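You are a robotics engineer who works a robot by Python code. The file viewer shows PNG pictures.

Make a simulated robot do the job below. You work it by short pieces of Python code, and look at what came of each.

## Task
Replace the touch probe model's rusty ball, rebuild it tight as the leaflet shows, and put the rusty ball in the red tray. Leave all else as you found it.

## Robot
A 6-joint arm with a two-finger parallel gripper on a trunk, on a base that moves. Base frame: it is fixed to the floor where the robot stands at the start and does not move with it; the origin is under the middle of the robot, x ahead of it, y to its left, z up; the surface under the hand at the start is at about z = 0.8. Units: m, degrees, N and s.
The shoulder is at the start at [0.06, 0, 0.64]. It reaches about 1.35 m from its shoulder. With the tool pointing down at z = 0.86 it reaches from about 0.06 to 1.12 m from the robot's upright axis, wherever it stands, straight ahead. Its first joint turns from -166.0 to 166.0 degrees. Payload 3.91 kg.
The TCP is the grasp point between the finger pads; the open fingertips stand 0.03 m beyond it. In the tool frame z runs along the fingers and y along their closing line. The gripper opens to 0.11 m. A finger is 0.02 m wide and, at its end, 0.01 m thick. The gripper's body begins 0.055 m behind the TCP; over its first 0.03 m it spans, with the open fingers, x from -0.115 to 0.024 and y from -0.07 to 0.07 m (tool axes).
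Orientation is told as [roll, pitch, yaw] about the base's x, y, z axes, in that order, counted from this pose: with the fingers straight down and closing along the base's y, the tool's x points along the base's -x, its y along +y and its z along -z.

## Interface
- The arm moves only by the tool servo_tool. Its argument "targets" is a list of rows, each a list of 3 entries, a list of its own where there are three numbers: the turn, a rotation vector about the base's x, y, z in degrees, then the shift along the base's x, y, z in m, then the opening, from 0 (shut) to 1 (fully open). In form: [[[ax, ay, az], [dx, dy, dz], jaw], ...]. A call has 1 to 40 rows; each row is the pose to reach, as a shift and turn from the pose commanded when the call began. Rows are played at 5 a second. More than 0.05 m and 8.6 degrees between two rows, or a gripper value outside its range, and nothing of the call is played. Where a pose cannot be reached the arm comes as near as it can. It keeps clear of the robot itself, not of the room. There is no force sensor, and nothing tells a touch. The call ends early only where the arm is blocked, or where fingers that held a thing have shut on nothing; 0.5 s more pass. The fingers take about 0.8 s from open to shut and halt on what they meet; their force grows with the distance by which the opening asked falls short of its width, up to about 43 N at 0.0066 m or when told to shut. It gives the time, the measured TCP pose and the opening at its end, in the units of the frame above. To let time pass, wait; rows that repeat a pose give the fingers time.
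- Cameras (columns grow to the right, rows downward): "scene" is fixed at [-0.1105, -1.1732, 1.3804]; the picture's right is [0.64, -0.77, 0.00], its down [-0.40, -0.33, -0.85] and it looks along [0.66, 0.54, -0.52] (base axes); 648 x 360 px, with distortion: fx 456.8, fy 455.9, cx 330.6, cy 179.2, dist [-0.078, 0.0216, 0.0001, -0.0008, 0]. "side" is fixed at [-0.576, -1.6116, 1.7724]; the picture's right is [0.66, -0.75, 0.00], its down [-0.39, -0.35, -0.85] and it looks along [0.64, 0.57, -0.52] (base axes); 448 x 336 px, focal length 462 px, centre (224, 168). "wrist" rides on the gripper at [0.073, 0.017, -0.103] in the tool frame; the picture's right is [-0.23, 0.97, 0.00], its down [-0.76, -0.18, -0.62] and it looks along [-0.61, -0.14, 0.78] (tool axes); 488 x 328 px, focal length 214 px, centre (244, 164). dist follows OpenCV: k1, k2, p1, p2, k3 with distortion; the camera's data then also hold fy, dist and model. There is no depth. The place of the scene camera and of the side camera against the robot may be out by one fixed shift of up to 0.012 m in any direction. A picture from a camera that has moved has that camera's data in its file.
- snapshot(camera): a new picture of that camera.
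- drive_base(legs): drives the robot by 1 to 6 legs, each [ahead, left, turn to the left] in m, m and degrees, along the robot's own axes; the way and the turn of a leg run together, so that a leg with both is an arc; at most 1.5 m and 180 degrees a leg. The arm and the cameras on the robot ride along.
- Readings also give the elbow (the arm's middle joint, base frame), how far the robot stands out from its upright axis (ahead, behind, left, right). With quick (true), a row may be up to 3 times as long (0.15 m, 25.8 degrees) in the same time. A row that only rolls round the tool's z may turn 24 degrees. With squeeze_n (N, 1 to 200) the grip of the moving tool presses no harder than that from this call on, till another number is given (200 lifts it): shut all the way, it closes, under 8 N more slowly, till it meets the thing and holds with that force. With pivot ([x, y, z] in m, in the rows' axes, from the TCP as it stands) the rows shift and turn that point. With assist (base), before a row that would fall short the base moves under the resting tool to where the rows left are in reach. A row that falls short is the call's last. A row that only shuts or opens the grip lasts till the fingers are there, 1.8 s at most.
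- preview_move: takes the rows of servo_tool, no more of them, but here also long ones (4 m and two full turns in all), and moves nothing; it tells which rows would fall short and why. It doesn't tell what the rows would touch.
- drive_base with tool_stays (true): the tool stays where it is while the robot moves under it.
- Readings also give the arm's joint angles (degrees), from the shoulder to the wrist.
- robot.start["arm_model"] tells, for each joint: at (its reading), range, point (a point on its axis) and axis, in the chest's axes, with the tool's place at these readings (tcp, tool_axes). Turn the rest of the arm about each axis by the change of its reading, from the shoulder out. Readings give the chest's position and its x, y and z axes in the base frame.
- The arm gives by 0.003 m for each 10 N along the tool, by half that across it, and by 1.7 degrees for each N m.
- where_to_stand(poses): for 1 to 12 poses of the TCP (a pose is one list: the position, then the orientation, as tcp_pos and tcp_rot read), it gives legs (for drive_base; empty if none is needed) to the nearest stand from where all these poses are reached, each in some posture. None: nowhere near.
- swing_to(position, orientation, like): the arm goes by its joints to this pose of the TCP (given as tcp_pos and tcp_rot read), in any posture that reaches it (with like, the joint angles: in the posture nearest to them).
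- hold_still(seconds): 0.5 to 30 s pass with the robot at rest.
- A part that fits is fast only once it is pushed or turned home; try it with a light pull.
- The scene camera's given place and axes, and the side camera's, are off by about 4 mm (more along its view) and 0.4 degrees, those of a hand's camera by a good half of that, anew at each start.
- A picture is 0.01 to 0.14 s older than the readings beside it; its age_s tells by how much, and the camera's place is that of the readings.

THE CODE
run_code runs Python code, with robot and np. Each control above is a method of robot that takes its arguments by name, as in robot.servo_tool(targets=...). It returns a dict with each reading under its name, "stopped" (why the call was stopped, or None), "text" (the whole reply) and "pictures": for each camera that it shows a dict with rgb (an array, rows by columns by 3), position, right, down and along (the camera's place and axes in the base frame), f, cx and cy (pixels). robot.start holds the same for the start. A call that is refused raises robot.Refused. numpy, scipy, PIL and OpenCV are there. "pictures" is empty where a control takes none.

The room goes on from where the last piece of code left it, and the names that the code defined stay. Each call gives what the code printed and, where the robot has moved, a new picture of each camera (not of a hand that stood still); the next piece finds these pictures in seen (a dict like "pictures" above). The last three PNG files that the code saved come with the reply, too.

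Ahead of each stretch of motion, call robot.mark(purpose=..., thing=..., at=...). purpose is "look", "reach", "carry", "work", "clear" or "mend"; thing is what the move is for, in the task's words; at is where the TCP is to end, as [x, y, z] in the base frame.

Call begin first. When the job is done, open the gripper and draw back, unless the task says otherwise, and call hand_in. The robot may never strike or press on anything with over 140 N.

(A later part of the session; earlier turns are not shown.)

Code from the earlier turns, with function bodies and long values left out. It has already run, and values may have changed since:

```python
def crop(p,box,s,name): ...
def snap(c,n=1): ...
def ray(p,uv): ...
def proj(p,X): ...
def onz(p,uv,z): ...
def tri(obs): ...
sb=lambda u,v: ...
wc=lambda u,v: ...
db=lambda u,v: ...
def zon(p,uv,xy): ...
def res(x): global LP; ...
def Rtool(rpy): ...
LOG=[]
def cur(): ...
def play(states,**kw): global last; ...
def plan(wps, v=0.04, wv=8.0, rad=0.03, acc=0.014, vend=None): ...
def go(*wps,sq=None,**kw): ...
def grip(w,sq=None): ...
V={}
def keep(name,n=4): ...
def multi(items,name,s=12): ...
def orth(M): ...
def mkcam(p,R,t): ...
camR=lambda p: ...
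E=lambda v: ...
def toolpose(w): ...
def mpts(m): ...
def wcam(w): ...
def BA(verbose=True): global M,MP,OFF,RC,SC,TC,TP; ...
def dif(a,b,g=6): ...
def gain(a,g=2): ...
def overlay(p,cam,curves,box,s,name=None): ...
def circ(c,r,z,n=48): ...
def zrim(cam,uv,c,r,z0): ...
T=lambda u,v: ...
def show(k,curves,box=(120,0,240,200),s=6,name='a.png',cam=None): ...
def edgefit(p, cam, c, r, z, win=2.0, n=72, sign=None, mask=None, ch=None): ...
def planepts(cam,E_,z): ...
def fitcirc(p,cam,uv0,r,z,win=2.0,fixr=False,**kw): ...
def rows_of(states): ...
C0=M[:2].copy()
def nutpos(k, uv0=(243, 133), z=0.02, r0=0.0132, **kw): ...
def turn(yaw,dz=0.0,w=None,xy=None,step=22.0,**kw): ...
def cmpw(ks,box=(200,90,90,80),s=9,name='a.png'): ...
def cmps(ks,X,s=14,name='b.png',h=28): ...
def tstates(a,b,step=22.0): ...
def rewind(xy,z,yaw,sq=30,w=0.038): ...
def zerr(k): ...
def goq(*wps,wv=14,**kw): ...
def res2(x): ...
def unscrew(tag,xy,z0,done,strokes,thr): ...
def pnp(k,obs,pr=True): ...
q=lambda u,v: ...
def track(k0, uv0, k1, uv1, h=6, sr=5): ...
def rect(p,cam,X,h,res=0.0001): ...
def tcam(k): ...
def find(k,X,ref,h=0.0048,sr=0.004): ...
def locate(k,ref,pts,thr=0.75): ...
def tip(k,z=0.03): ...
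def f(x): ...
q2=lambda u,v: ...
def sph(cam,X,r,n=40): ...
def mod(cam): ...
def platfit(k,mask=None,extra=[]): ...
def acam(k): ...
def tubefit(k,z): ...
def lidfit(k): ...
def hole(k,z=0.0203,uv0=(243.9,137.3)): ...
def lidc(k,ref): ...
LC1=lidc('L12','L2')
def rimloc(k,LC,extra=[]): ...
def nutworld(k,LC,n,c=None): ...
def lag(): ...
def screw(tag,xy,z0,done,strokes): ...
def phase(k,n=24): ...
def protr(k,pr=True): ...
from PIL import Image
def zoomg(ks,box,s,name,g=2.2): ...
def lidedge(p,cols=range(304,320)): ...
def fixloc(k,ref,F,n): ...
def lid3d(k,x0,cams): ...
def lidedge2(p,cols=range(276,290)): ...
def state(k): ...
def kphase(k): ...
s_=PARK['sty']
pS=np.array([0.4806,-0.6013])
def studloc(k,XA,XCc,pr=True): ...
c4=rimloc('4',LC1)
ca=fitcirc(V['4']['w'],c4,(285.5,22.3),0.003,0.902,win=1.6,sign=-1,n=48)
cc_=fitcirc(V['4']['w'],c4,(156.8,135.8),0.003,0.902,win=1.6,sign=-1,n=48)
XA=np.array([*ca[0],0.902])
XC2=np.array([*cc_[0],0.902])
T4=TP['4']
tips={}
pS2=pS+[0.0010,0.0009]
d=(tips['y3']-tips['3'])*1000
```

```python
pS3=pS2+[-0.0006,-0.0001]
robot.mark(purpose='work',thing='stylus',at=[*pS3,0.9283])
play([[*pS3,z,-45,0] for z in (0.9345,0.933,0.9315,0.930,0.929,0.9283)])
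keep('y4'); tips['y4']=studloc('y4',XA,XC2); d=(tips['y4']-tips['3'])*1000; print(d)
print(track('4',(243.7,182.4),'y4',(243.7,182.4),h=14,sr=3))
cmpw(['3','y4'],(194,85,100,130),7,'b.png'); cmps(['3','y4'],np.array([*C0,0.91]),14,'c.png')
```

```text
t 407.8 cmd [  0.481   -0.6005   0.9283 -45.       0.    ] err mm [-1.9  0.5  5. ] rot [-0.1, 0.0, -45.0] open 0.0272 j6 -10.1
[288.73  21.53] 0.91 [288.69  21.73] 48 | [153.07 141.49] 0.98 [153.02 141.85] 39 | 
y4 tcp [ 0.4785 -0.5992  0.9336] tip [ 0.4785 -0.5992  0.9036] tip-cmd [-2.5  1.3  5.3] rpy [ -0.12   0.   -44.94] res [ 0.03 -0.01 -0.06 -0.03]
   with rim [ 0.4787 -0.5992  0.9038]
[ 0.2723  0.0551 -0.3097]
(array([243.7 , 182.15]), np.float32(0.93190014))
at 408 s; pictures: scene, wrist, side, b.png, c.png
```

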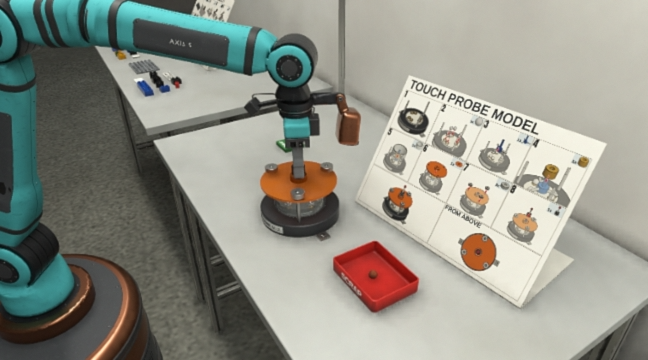

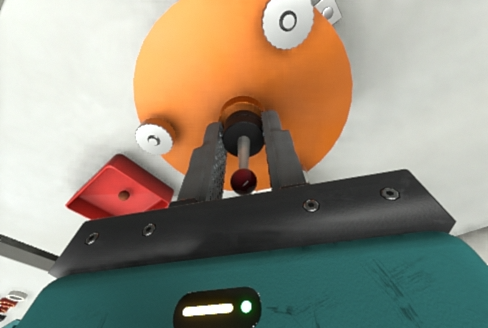

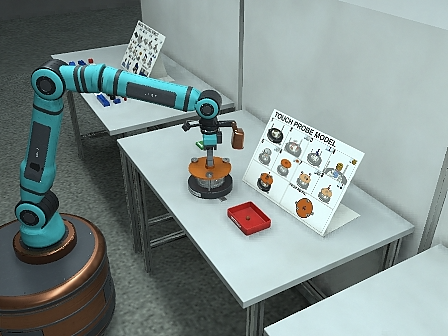

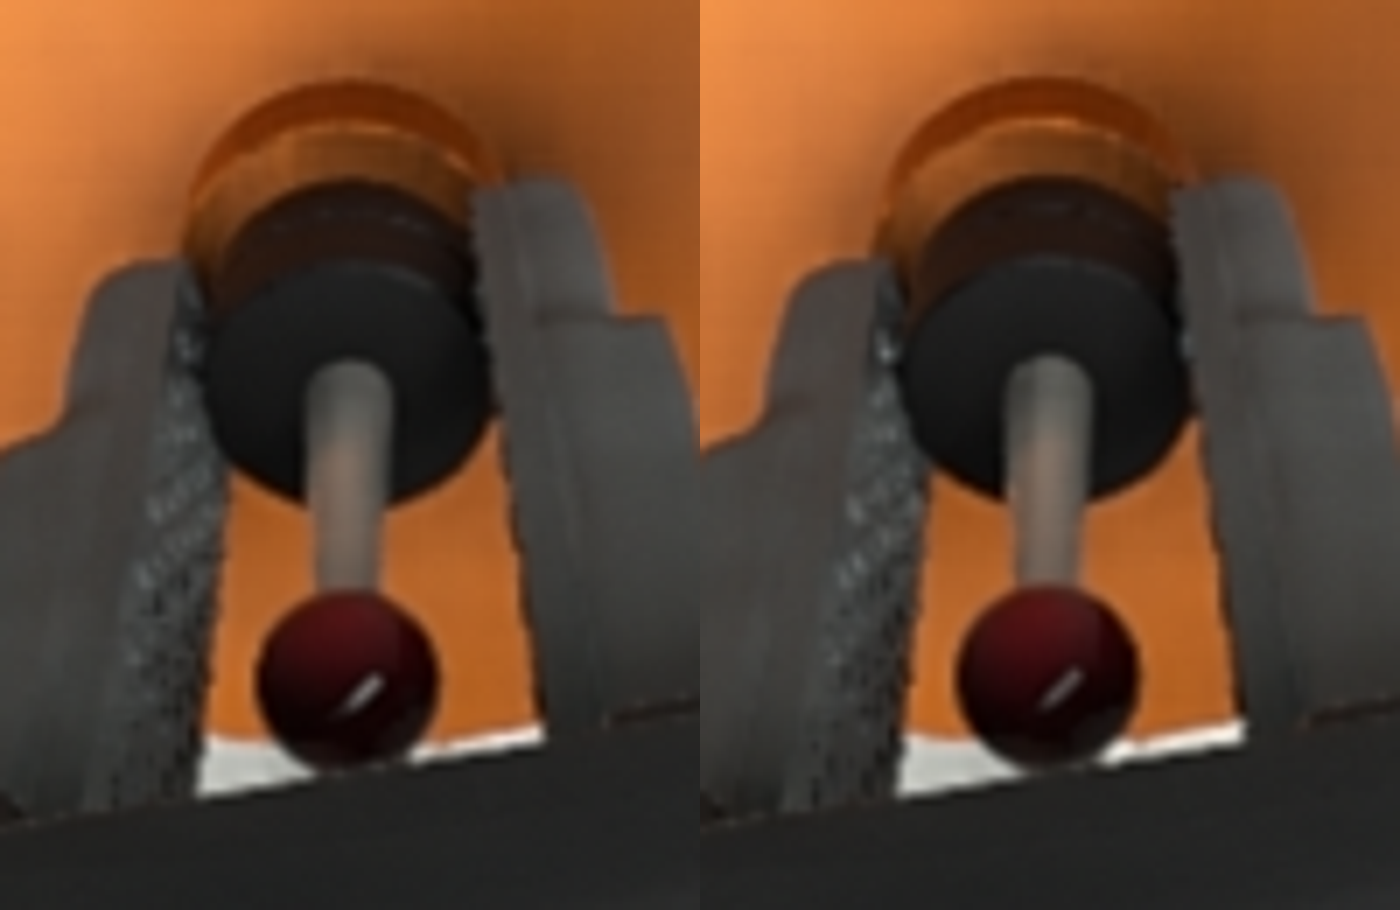

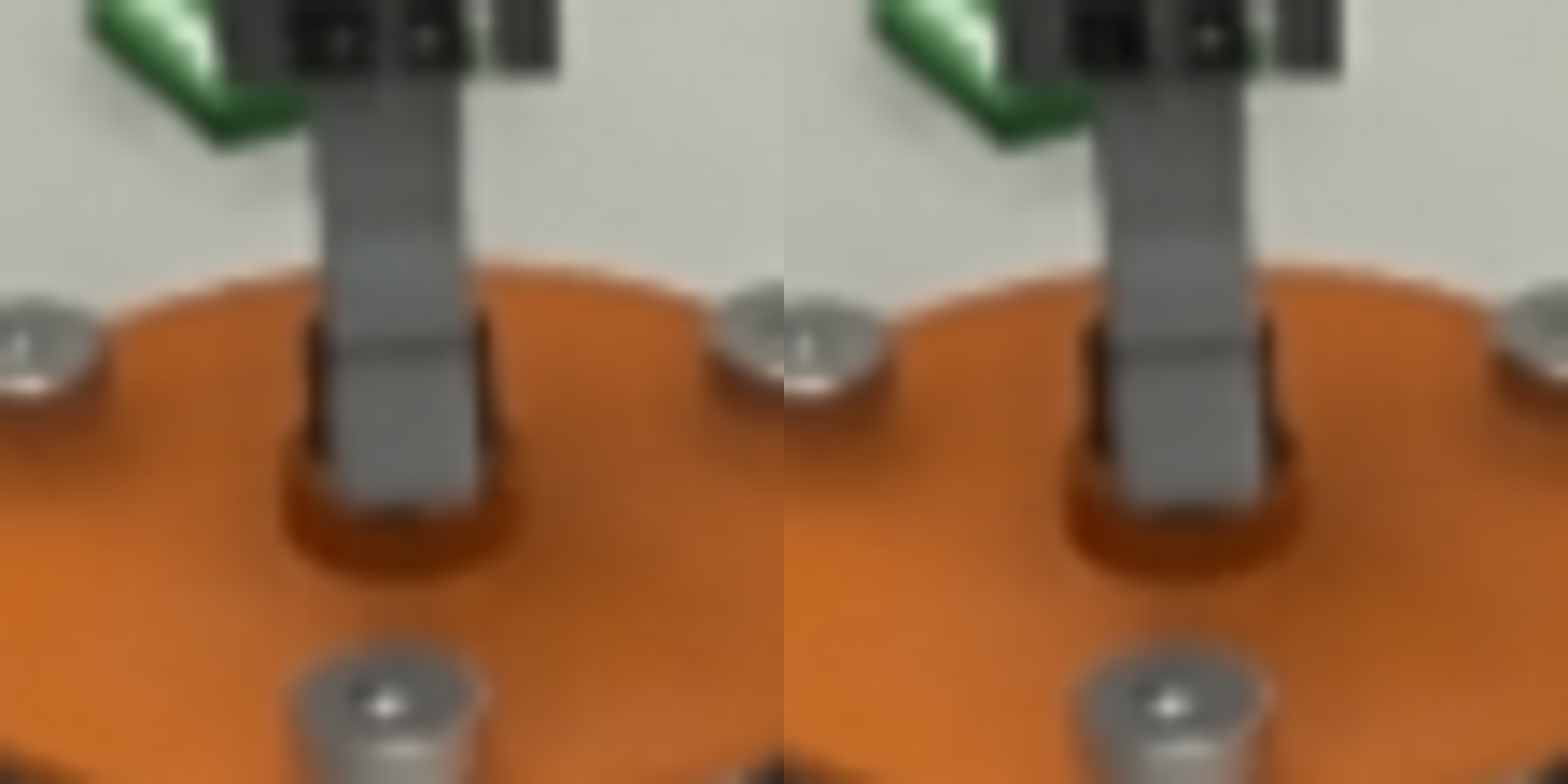

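```python
sa=snap('scene',24)
multi([(sa,(480,140,125,125)),(sa,(370,170,140,125))],'a.png',6)
cmps(['3','4','5'],np.array([*C0,0.86]),6,'b.png',h=50)
for l in LOG[:9]: print(l[0],np.round((np.array(l[1])-l[0][:3])*1000,1),l[3])
print([(k,np.round(V[k]['w']['cmd'],3).tolist()) for k in V if -20<V[k]['w']['cmd'][3]<30])
```

```text
[  0.4787  -0.6026   0.985  -45.       0.06  ] [-2.8 -0.8  3. ] 0.0599
[  0.4805  -0.6002   0.932  -45.       0.046 ] [-0.9  0.7  0.9] 0.0474
[  0.4806  -0.6013   0.932  -45.       0.    ] [-2.4  1.1  1.7] 0.027
[  0.4806  -0.6013   0.94   -45.       0.    ] [-3.1  1.9  1.5] 0.027
[  0.4806  -0.6013   0.954  -45.       0.    ] [-2.1  1.7  2.4] 0.027
[  0.4806  -0.6013   0.97   -45.       0.    ] [-1.5  1.5  2.3] 0.027
[  0.4334  -0.3314   0.831  -45.       0.    ] [-2.3  1.7  3.5] 0.027
[  0.4334  -0.3314   0.831  -45.       0.046 ] [-2.   1.6  3. ] 0.0459
[   0.4678   -0.535     0.94   -215.        0.046 ] [-3.9  1.   2.7] 0.0459
[('0', [0.384, -0.454, 1.012, 0.0, 0.11]), ('L1', [0.481, -0.601, 0.94, -19.0, 0.052]), ('L2', [0.481, -0.601, 0.918, -19.0, 0.05]), ('L3', [0.481, -0.602, 0.917, -19.0, 0.0]), ('L4', [0.481, -0.602, 0.95, -19.0, 0.0]), ('L5', [0.527, -0.209, 0.838, -19.0, 0.0]), ('L_down', [0.527, -0.209, 0.834, -19.0, 0.0]), ('L_rel', [0.527, -0.209, 0.834, -19.0, 0.052]), ('T1', [0.481, -0.601, 0.935, -19.0, 0.11]), ('T2', [0.481, -0.602, 0.916, -19.0, 0.11]), ('T3', [0.481, -0.602, 0.892, -19.0, 0.11]), ('T4', [0.481, -0.602, 0.892, -19.0, 0.0]), ('T5', [0.481, -0.602, 0.907, -19.0, 0.0]), ('T_down', [0.628, -0.471, 0.863, -19.0, 0.0]), ('T_down2', [0.628, -0.471, 0.861, -19.0, 0.0]), ('T_rel', [0.628, -0.471, 0.861, -19.0, 0.11]), ('T_rel2', [0.628, -0.471, 0.89, -19.0, 0.11]), ('K1', [0.481, -0.602, 0.914, -19.0, 0.032]), ('K2',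 [0.482, -0.601, 0.914, -19.0, 0.0]), ('K3', [0.482, -0.601, 0.93, -19.0, 0.0]), ('K_down', [0.561, -0.358, 0.873, -19.0, 0.0]), ('K_down2', [0.561, -0.358, 0.872, -19.0, 0.0]), ('K_rel', [0.561, -0.358, 0.872, -19.0, 0.03]), ('K4', [0.561, -0.358, 0.873, -19.0, 0.03]), ('K5', [0.561, -0.359, 0.873, -19.0, 0.0]), ('K6', [0.482, -0.601, 0.929, -19.0, 0.0]), ('K7', [0.48, -0.601, 0.915, -19.0, 0.0]), ('K8', [0.48, -0.601, 0.915, -19.0, 0.04]), ('T6', [0.628, -0.471, 0.886, -19.0, 0.11]), ('T7', [0.627, -0.472, 0.884, -19.0, 0.11]), ('T8', [0.628, -0.471, 0.876, -19.0, 0.11]), ('T9', [0.628, -0.471, 0.861, -19.0, 0.11]), ('T10', [0.628, -0.471, 0.861, -19.0, 0.0]), ('T11', [0.481, -0.602, 0.924, -19.0, 0.0]), ('T12', [0.481, -0.602, 0.899, -19.0, 0.0]), ('T13', [0.481, -0.602, 0.891, -19.0, 0.0]), ('T14', [0.481, -0.602, 0.918, -19.0, 0.11]), ('L6', [0.527, -0.209, 0.834, -19.0, 0.052]), ('L7', [0.527, -0.209, 0.834, -19.0, 0.0]), ('L8', [0.481, -0.602, 0.947, -19.0, 0.0]), ('L9', [0.481, -0.602, 0.938, -18.9, 0.0]), ('L10', [0.48, -0.602, 0.929, -18.8, 0.0]), ('L11', [0.48, -0.602, 0.916, -18.8, 0.0]), ('L12', [0.48, -0.602, 0.916, -18.8, 0.05]), ('tA20', [0.468, -0.535, 0.918, 20.0, 0.0]), ('tA-12', [0.468, -0.535, 0.918, -12.0, 0.0]), ('sB_1100', [0.545, -0.623, 0.917, 5.0, 0.0]), ('sB_1120', [0.545, -0.623, 0.917, -15.0, 0.0]), ('sC_1110', [0.43, -0.645, 0.917, -12.0, 0.0])]
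at 408 s; pictures: a.png, b.png
```

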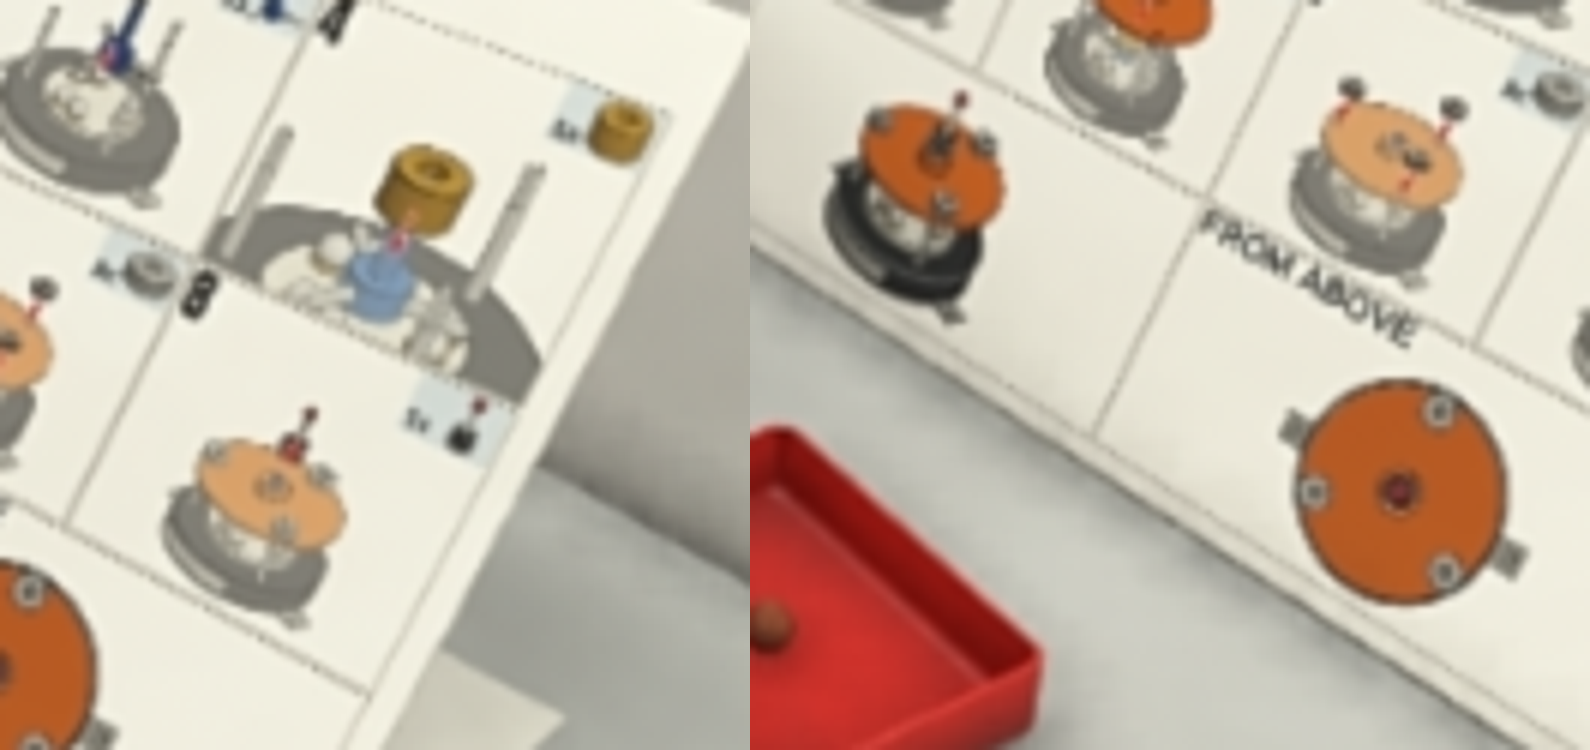

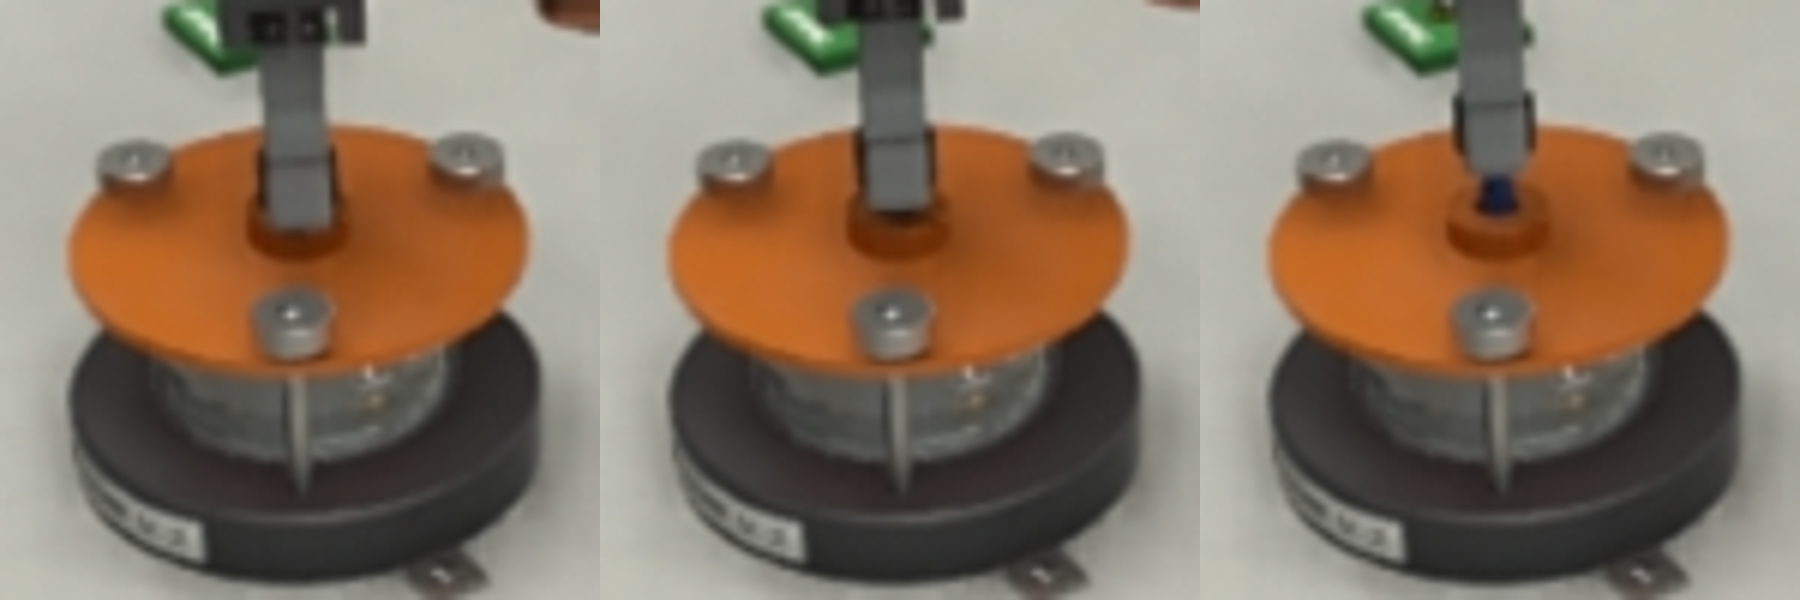

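```python
end=[0.41,-0.50,1.04]
robot.mark(purpose='clear',thing='stylus',at=end)
play([[*pS3,0.931,-45,0],[*pS3,0.931,-45,0.05]])
keep('y5')
go([*pS3,1.025,-45,0.09],[*end,-45,0.11],rad=0.015)
keep('end',12); state('end')
cmpw(['2','y5'],(194,85,100,130),7,'b.png'); cmps(['0','end'],np.array([*C0,0.875]),8,'c.png',h=56)
```

```text
t 408.6 cmd [  0.481   -0.6005   0.931  -45.       0.05  ] err mm [-1.8  2.1  1.6] rot [-0.1, 0.0, -45.0] open 0.0501 j6 -10.1
t 410.9 cmd [  0.41  -0.5    1.04 -45.     0.11] err mm [-1.6  1.5  0.9] rot [-0.2, -0.1, -45.0] open 0.1092 j6 -10.1
end open 0.1092 lag 0.0 0.23 lid 200.21 200.86
at 411 s; pictures: scene, wrist, side, b.png, c.png
```

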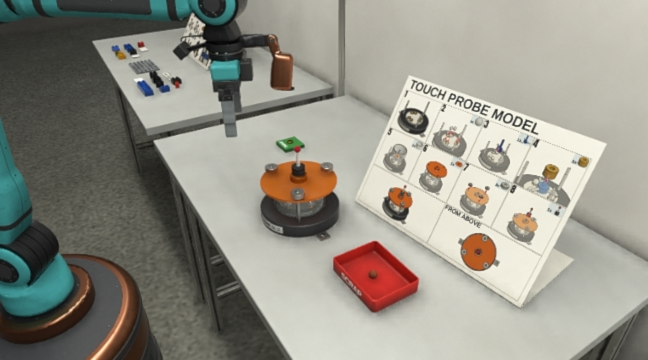

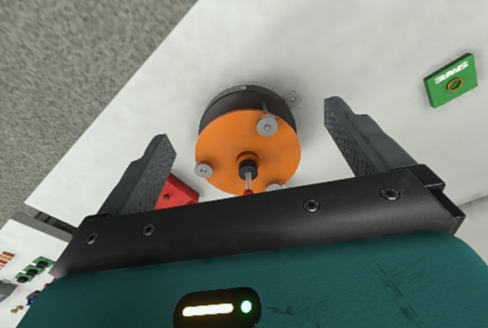

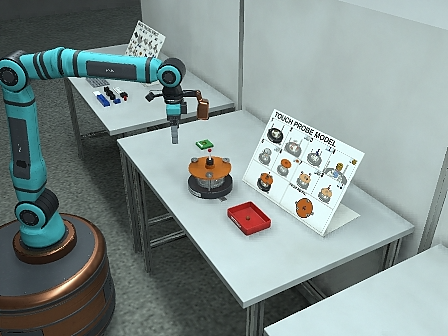

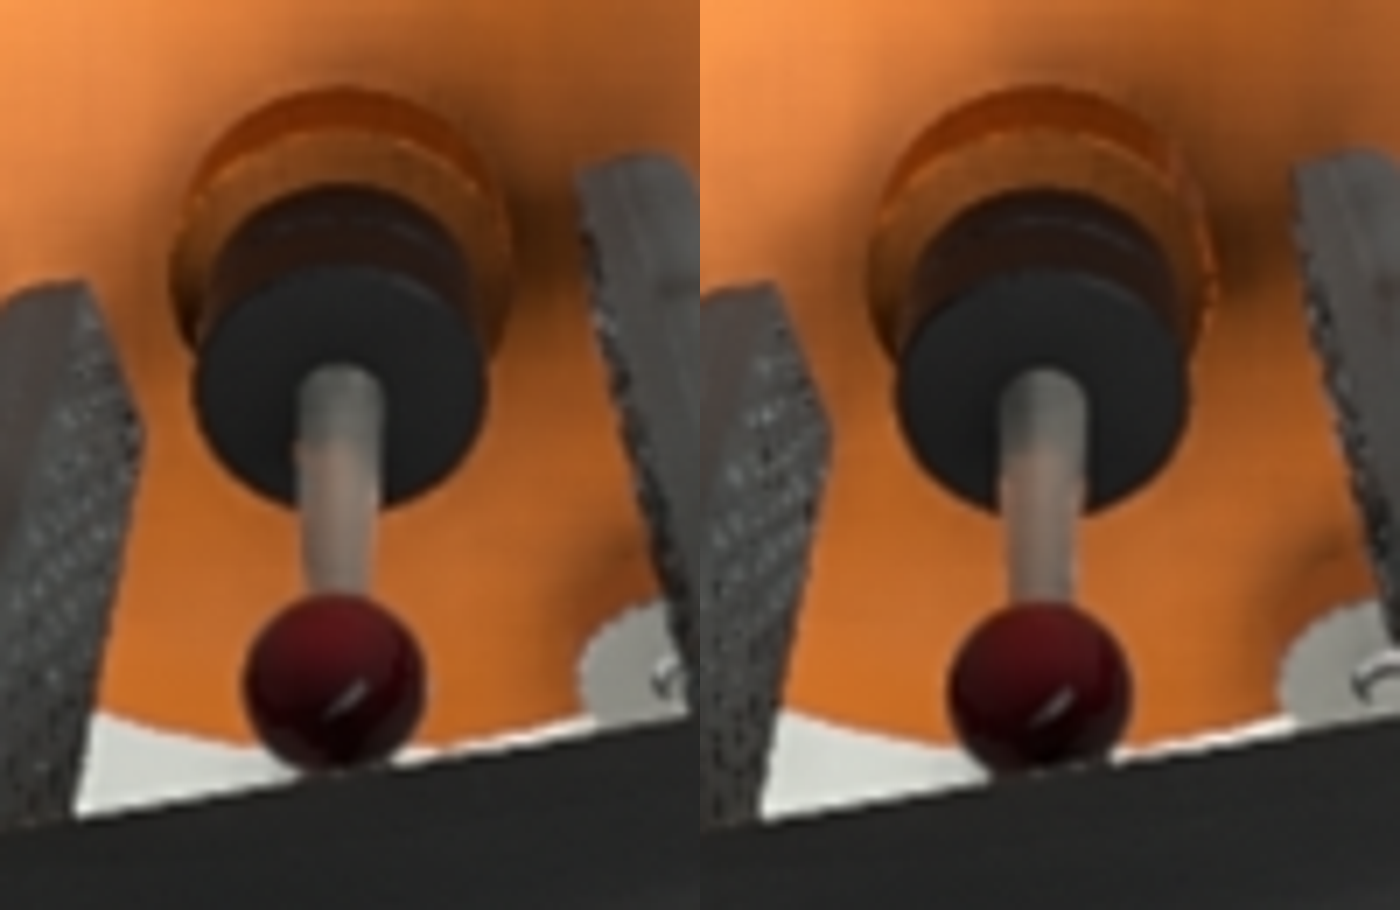

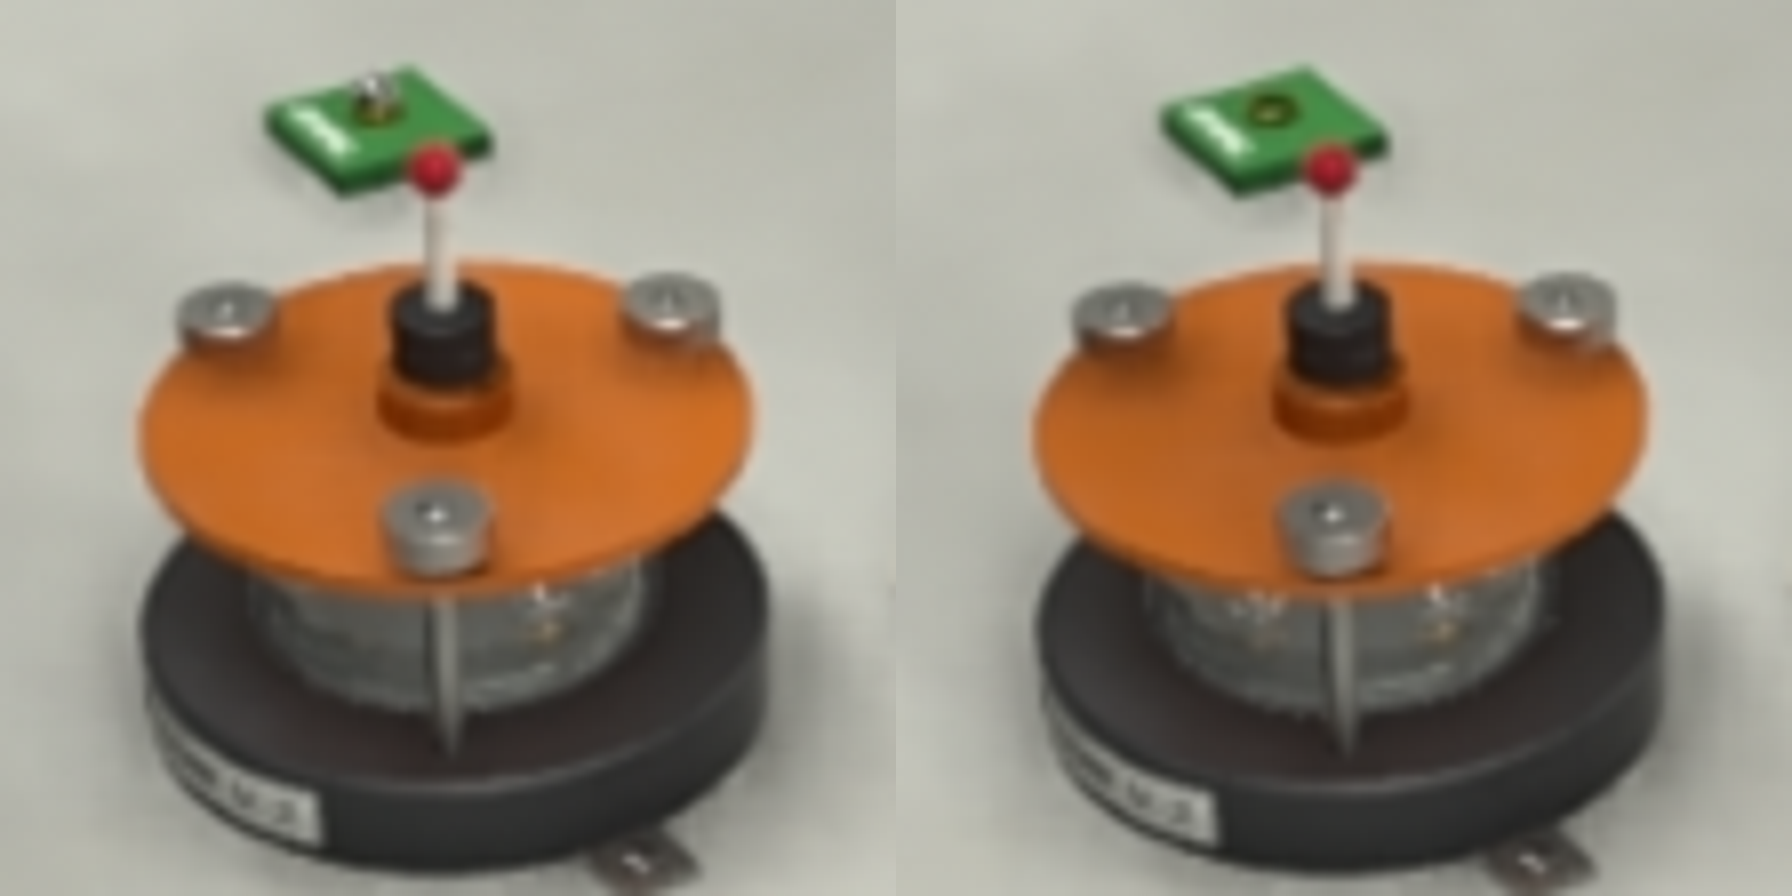

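```python
V['_a']={'w':V['0']['s']}; V['_b']={'w':V['end']['s']}
for n,X,h in [('ruby',[*C0,0.956],5),('knob',[*C0,0.912],8),('A',MP['A'],7),('B',MP['B'],7),('C',MP['C'],7)]:
    uv=proj(SC,np.array(X))[0]; u2,sc=track('_a',uv,'_b',uv,h=h,sr=3); print(n,np.round(u2-uv,2),round(float(sc),3))
a=V['0']['s']['rgb'].astype(float); b_=V['end']['s']['rgb'].astype(float)
Image.fromarray(np.clip(np.abs(a-b_)*4,0,255).astype(np.uint8)).resize((1296,720)).save('a.png')
Image.fromarray(np.hstack([a,b_]).astype(np.uint8)).save('b.png')
```

```text
ruby [0. 0.] 0.995
knob [0. 0.] 0.996
A [0. 0.] 0.996
B [-0.12  0.  ] 0.993
C [0. 0.] 0.981
at 411 s; pictures: a.png, b.png
```

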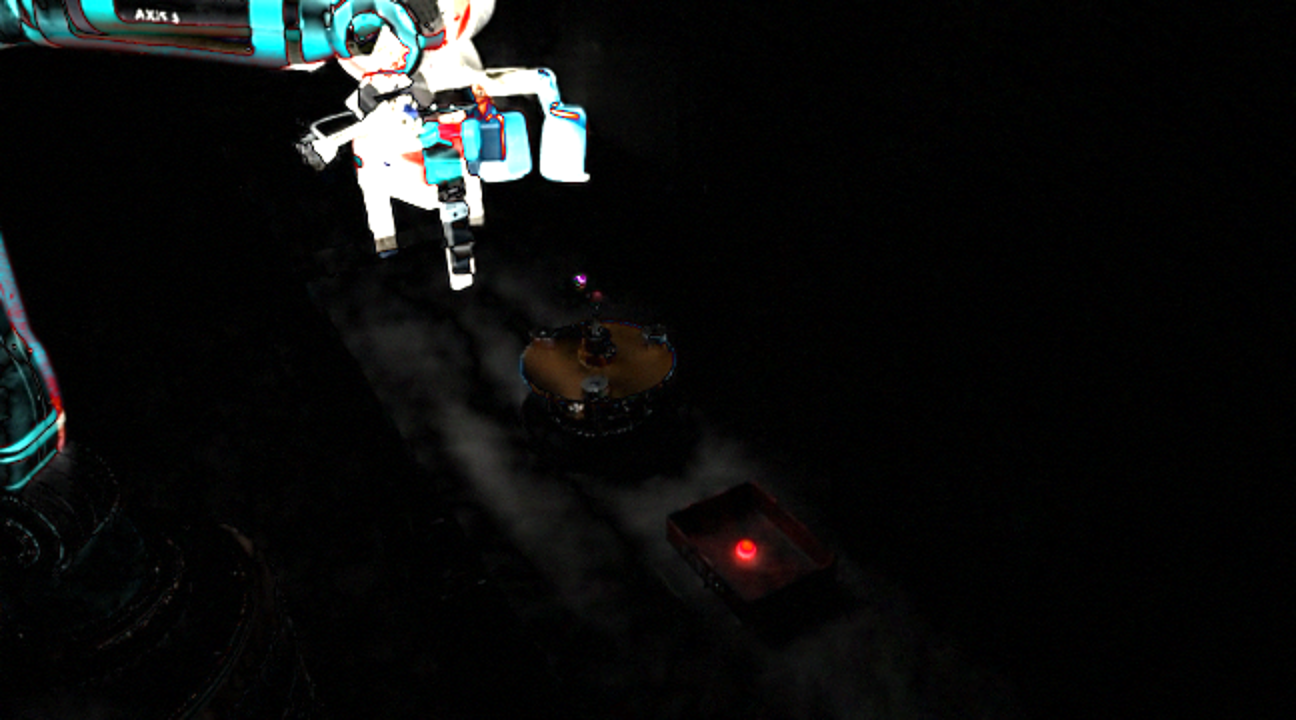

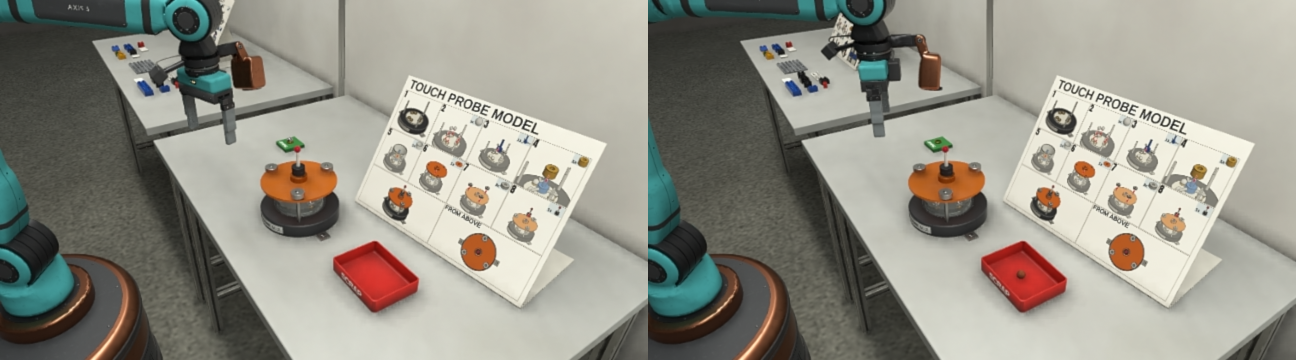

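Request:
hand_in()

```text
Handed in.
```

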